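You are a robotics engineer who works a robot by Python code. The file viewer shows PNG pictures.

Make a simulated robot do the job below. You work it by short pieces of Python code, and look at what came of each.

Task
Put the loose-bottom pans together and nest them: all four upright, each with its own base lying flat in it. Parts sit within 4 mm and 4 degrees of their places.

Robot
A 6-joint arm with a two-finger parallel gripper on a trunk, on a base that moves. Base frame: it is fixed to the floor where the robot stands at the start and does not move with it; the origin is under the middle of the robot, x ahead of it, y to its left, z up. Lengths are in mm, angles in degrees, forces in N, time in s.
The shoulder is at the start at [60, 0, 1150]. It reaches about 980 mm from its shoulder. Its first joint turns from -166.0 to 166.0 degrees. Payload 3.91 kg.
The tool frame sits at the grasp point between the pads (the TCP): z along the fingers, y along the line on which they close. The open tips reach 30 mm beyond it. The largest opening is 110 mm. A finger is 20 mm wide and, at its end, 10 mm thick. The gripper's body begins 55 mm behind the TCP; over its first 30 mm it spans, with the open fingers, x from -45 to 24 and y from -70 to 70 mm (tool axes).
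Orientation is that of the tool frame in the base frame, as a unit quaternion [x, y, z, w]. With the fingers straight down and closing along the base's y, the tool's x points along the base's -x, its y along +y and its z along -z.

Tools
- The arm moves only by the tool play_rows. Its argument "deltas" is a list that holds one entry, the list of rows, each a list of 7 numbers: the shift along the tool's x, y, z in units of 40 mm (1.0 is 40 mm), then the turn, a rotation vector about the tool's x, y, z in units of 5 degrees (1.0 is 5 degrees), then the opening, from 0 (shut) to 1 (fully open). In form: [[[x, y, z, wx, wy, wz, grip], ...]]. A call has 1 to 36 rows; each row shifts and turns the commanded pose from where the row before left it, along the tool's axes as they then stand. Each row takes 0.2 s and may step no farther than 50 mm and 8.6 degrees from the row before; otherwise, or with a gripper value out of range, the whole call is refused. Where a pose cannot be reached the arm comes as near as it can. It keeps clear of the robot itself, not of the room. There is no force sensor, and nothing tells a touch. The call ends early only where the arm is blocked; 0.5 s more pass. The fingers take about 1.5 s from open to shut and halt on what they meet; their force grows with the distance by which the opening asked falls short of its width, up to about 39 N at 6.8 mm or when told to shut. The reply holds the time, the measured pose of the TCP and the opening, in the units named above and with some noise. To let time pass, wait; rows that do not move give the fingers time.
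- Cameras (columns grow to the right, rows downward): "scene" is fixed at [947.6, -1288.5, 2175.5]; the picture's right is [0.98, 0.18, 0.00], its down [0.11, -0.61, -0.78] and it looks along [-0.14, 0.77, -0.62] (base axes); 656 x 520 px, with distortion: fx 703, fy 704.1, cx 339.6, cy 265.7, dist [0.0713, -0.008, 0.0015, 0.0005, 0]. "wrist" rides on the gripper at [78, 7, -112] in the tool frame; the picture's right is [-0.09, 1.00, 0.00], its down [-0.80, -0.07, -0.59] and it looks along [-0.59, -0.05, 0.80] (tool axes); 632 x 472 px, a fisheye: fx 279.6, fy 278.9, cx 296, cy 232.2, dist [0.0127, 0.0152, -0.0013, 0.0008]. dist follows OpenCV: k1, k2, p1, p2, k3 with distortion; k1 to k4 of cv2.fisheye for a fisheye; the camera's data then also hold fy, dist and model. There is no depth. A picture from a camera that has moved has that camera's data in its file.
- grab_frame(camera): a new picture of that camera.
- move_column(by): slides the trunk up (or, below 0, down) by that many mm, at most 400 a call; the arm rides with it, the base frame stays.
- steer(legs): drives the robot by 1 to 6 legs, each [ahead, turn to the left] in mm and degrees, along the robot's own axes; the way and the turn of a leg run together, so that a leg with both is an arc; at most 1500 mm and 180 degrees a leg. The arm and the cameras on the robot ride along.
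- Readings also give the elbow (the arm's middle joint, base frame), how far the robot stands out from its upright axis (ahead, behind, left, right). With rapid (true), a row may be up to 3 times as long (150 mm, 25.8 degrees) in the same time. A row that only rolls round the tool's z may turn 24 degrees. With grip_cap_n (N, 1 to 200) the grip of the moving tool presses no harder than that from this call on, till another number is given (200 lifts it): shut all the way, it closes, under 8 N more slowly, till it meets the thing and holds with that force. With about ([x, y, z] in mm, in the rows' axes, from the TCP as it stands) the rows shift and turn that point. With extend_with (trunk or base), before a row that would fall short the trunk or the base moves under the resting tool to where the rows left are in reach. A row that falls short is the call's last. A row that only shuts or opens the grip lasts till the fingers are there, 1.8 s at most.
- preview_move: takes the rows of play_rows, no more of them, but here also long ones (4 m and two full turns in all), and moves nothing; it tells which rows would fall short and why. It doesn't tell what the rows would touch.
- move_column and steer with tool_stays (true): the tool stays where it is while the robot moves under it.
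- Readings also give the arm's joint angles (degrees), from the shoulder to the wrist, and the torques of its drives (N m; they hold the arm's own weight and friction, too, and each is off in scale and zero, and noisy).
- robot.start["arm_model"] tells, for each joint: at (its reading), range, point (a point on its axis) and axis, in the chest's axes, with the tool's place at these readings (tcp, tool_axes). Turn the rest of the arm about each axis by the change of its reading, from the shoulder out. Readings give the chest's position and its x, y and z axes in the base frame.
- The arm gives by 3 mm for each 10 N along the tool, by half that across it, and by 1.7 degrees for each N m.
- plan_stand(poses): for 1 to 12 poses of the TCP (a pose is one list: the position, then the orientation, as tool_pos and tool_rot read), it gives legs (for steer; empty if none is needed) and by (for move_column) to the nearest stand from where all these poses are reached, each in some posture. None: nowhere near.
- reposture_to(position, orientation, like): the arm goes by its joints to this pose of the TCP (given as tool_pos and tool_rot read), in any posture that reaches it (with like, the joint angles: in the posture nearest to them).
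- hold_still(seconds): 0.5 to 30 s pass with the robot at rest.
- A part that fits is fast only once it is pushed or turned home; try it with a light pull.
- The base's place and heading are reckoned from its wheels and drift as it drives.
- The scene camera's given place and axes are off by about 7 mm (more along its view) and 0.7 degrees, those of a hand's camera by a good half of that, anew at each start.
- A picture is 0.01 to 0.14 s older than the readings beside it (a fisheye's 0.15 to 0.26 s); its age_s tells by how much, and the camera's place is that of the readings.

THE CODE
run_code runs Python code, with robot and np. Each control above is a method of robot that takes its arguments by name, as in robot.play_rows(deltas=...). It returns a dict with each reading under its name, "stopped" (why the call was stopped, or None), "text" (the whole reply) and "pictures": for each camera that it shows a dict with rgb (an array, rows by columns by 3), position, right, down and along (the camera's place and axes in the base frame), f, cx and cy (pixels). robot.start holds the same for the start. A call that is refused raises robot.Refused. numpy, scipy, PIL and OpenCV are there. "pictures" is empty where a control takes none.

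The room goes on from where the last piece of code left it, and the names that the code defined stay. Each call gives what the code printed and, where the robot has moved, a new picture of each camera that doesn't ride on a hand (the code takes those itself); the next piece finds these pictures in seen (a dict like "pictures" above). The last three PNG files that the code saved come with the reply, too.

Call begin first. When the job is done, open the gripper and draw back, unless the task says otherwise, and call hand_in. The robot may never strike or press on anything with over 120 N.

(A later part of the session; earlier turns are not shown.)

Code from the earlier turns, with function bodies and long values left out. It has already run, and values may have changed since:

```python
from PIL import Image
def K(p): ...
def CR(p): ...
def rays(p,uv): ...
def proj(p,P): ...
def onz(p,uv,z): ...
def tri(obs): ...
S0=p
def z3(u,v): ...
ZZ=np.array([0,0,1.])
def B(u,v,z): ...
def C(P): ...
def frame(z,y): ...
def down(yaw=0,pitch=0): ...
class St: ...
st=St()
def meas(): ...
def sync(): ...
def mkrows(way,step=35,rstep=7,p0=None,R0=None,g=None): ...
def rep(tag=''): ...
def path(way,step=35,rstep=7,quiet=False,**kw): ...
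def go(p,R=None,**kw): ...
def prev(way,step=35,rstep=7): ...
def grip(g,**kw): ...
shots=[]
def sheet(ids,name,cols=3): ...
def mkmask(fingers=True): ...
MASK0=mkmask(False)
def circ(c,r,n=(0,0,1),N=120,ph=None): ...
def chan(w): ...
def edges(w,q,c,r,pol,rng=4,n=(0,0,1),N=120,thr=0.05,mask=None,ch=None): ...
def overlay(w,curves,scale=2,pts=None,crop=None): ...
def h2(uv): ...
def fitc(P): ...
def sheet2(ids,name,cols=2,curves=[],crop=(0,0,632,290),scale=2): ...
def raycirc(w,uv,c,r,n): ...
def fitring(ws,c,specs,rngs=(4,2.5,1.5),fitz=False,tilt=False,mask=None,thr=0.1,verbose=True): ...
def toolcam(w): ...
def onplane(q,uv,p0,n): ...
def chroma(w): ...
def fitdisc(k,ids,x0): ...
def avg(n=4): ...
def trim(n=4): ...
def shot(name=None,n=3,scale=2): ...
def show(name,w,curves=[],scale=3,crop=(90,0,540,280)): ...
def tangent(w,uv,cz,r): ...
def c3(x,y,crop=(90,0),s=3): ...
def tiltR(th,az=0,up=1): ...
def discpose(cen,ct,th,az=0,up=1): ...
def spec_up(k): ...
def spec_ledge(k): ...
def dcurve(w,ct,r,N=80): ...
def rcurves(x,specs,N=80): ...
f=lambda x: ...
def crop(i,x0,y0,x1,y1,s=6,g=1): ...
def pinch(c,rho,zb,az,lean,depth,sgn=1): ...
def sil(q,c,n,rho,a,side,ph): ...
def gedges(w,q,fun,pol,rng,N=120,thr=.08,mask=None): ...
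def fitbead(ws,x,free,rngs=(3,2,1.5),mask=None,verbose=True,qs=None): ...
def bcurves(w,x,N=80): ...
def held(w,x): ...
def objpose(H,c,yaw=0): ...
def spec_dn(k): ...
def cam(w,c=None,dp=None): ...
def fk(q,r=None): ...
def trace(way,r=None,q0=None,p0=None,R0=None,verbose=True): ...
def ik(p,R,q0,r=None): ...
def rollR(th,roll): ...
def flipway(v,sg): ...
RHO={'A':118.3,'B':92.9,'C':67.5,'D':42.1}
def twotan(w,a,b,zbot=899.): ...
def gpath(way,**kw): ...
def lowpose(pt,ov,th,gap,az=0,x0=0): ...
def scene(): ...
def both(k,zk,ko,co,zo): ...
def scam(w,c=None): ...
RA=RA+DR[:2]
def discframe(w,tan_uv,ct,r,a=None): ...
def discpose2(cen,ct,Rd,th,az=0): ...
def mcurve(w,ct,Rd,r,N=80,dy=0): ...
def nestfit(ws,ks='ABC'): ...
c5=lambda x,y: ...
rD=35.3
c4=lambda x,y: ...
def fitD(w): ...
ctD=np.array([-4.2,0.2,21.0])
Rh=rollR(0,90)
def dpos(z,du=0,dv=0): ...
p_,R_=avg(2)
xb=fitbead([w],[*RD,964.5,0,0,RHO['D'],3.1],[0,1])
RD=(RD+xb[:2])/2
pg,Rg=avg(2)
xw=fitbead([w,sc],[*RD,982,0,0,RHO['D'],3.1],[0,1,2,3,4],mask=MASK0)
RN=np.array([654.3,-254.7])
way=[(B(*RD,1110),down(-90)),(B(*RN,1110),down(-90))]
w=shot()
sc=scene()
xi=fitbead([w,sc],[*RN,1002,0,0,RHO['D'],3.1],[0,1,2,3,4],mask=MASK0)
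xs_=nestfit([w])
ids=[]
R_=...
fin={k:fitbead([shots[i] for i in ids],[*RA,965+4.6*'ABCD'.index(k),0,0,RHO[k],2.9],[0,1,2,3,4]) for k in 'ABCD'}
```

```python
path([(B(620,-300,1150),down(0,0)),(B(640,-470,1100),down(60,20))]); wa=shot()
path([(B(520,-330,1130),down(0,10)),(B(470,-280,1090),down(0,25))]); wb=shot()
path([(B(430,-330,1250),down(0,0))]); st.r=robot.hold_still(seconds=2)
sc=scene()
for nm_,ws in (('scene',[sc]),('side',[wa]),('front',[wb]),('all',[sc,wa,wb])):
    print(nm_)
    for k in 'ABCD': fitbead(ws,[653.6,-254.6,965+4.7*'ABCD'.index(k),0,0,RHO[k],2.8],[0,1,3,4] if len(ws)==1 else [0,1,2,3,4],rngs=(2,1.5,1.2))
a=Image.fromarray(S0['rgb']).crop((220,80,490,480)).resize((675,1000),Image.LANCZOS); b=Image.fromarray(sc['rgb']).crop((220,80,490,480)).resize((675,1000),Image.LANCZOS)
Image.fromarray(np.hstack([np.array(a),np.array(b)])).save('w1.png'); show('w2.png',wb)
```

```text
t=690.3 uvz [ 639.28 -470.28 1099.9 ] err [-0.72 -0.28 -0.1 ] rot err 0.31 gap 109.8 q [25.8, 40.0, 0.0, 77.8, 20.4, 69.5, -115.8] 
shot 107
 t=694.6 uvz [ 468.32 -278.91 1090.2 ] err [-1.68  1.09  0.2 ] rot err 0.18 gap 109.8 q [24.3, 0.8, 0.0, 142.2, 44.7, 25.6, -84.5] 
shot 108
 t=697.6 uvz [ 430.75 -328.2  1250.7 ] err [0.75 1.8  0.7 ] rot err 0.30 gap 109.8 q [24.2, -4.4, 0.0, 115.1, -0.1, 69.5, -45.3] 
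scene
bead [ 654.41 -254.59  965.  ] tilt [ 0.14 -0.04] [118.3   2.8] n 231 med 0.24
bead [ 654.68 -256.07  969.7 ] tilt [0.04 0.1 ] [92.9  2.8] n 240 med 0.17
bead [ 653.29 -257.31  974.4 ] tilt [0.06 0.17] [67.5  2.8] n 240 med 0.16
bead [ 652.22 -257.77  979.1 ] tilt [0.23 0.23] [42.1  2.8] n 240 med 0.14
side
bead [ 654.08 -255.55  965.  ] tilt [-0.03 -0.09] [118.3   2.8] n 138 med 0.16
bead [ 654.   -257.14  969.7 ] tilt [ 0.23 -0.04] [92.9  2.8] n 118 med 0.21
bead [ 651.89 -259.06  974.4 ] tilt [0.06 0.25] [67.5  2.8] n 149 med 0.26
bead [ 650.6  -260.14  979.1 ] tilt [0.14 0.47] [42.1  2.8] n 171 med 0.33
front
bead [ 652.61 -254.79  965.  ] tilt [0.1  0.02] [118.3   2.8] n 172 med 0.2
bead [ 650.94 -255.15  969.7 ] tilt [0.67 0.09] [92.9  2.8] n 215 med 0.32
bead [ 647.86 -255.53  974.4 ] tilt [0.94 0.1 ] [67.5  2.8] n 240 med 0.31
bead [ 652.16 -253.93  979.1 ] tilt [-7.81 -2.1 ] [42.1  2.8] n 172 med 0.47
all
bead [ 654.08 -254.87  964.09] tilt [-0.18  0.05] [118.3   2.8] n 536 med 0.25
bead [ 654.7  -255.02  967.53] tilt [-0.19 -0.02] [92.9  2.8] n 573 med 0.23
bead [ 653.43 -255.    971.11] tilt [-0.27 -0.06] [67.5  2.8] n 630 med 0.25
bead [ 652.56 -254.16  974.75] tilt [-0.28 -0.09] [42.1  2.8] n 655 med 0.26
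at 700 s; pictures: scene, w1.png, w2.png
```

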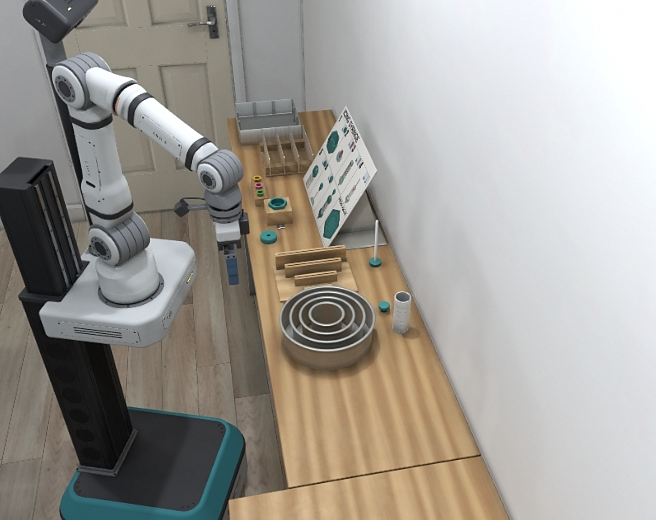

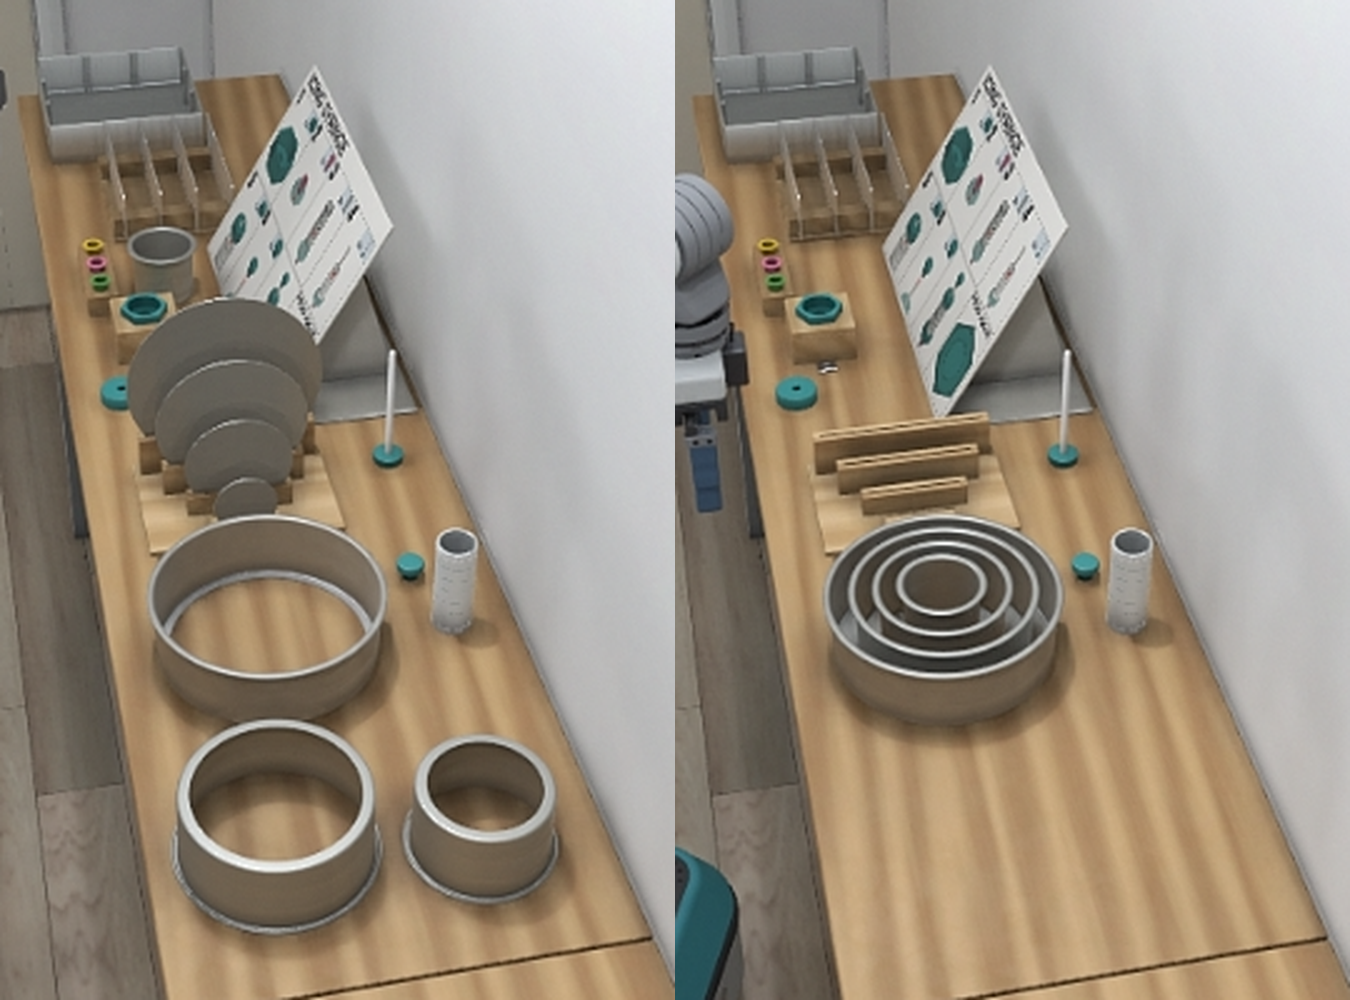

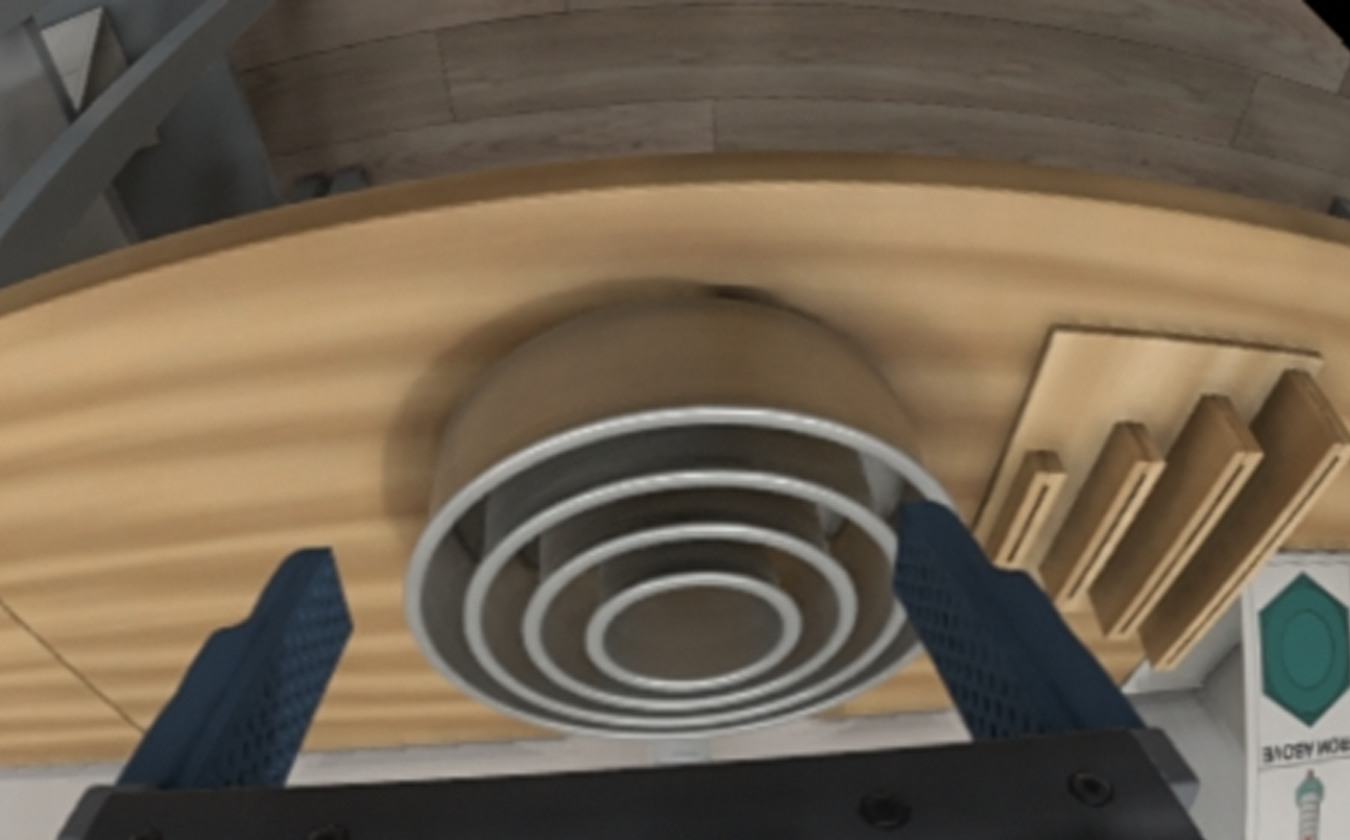

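Request:
hand_in()

```text
Handed in.
```

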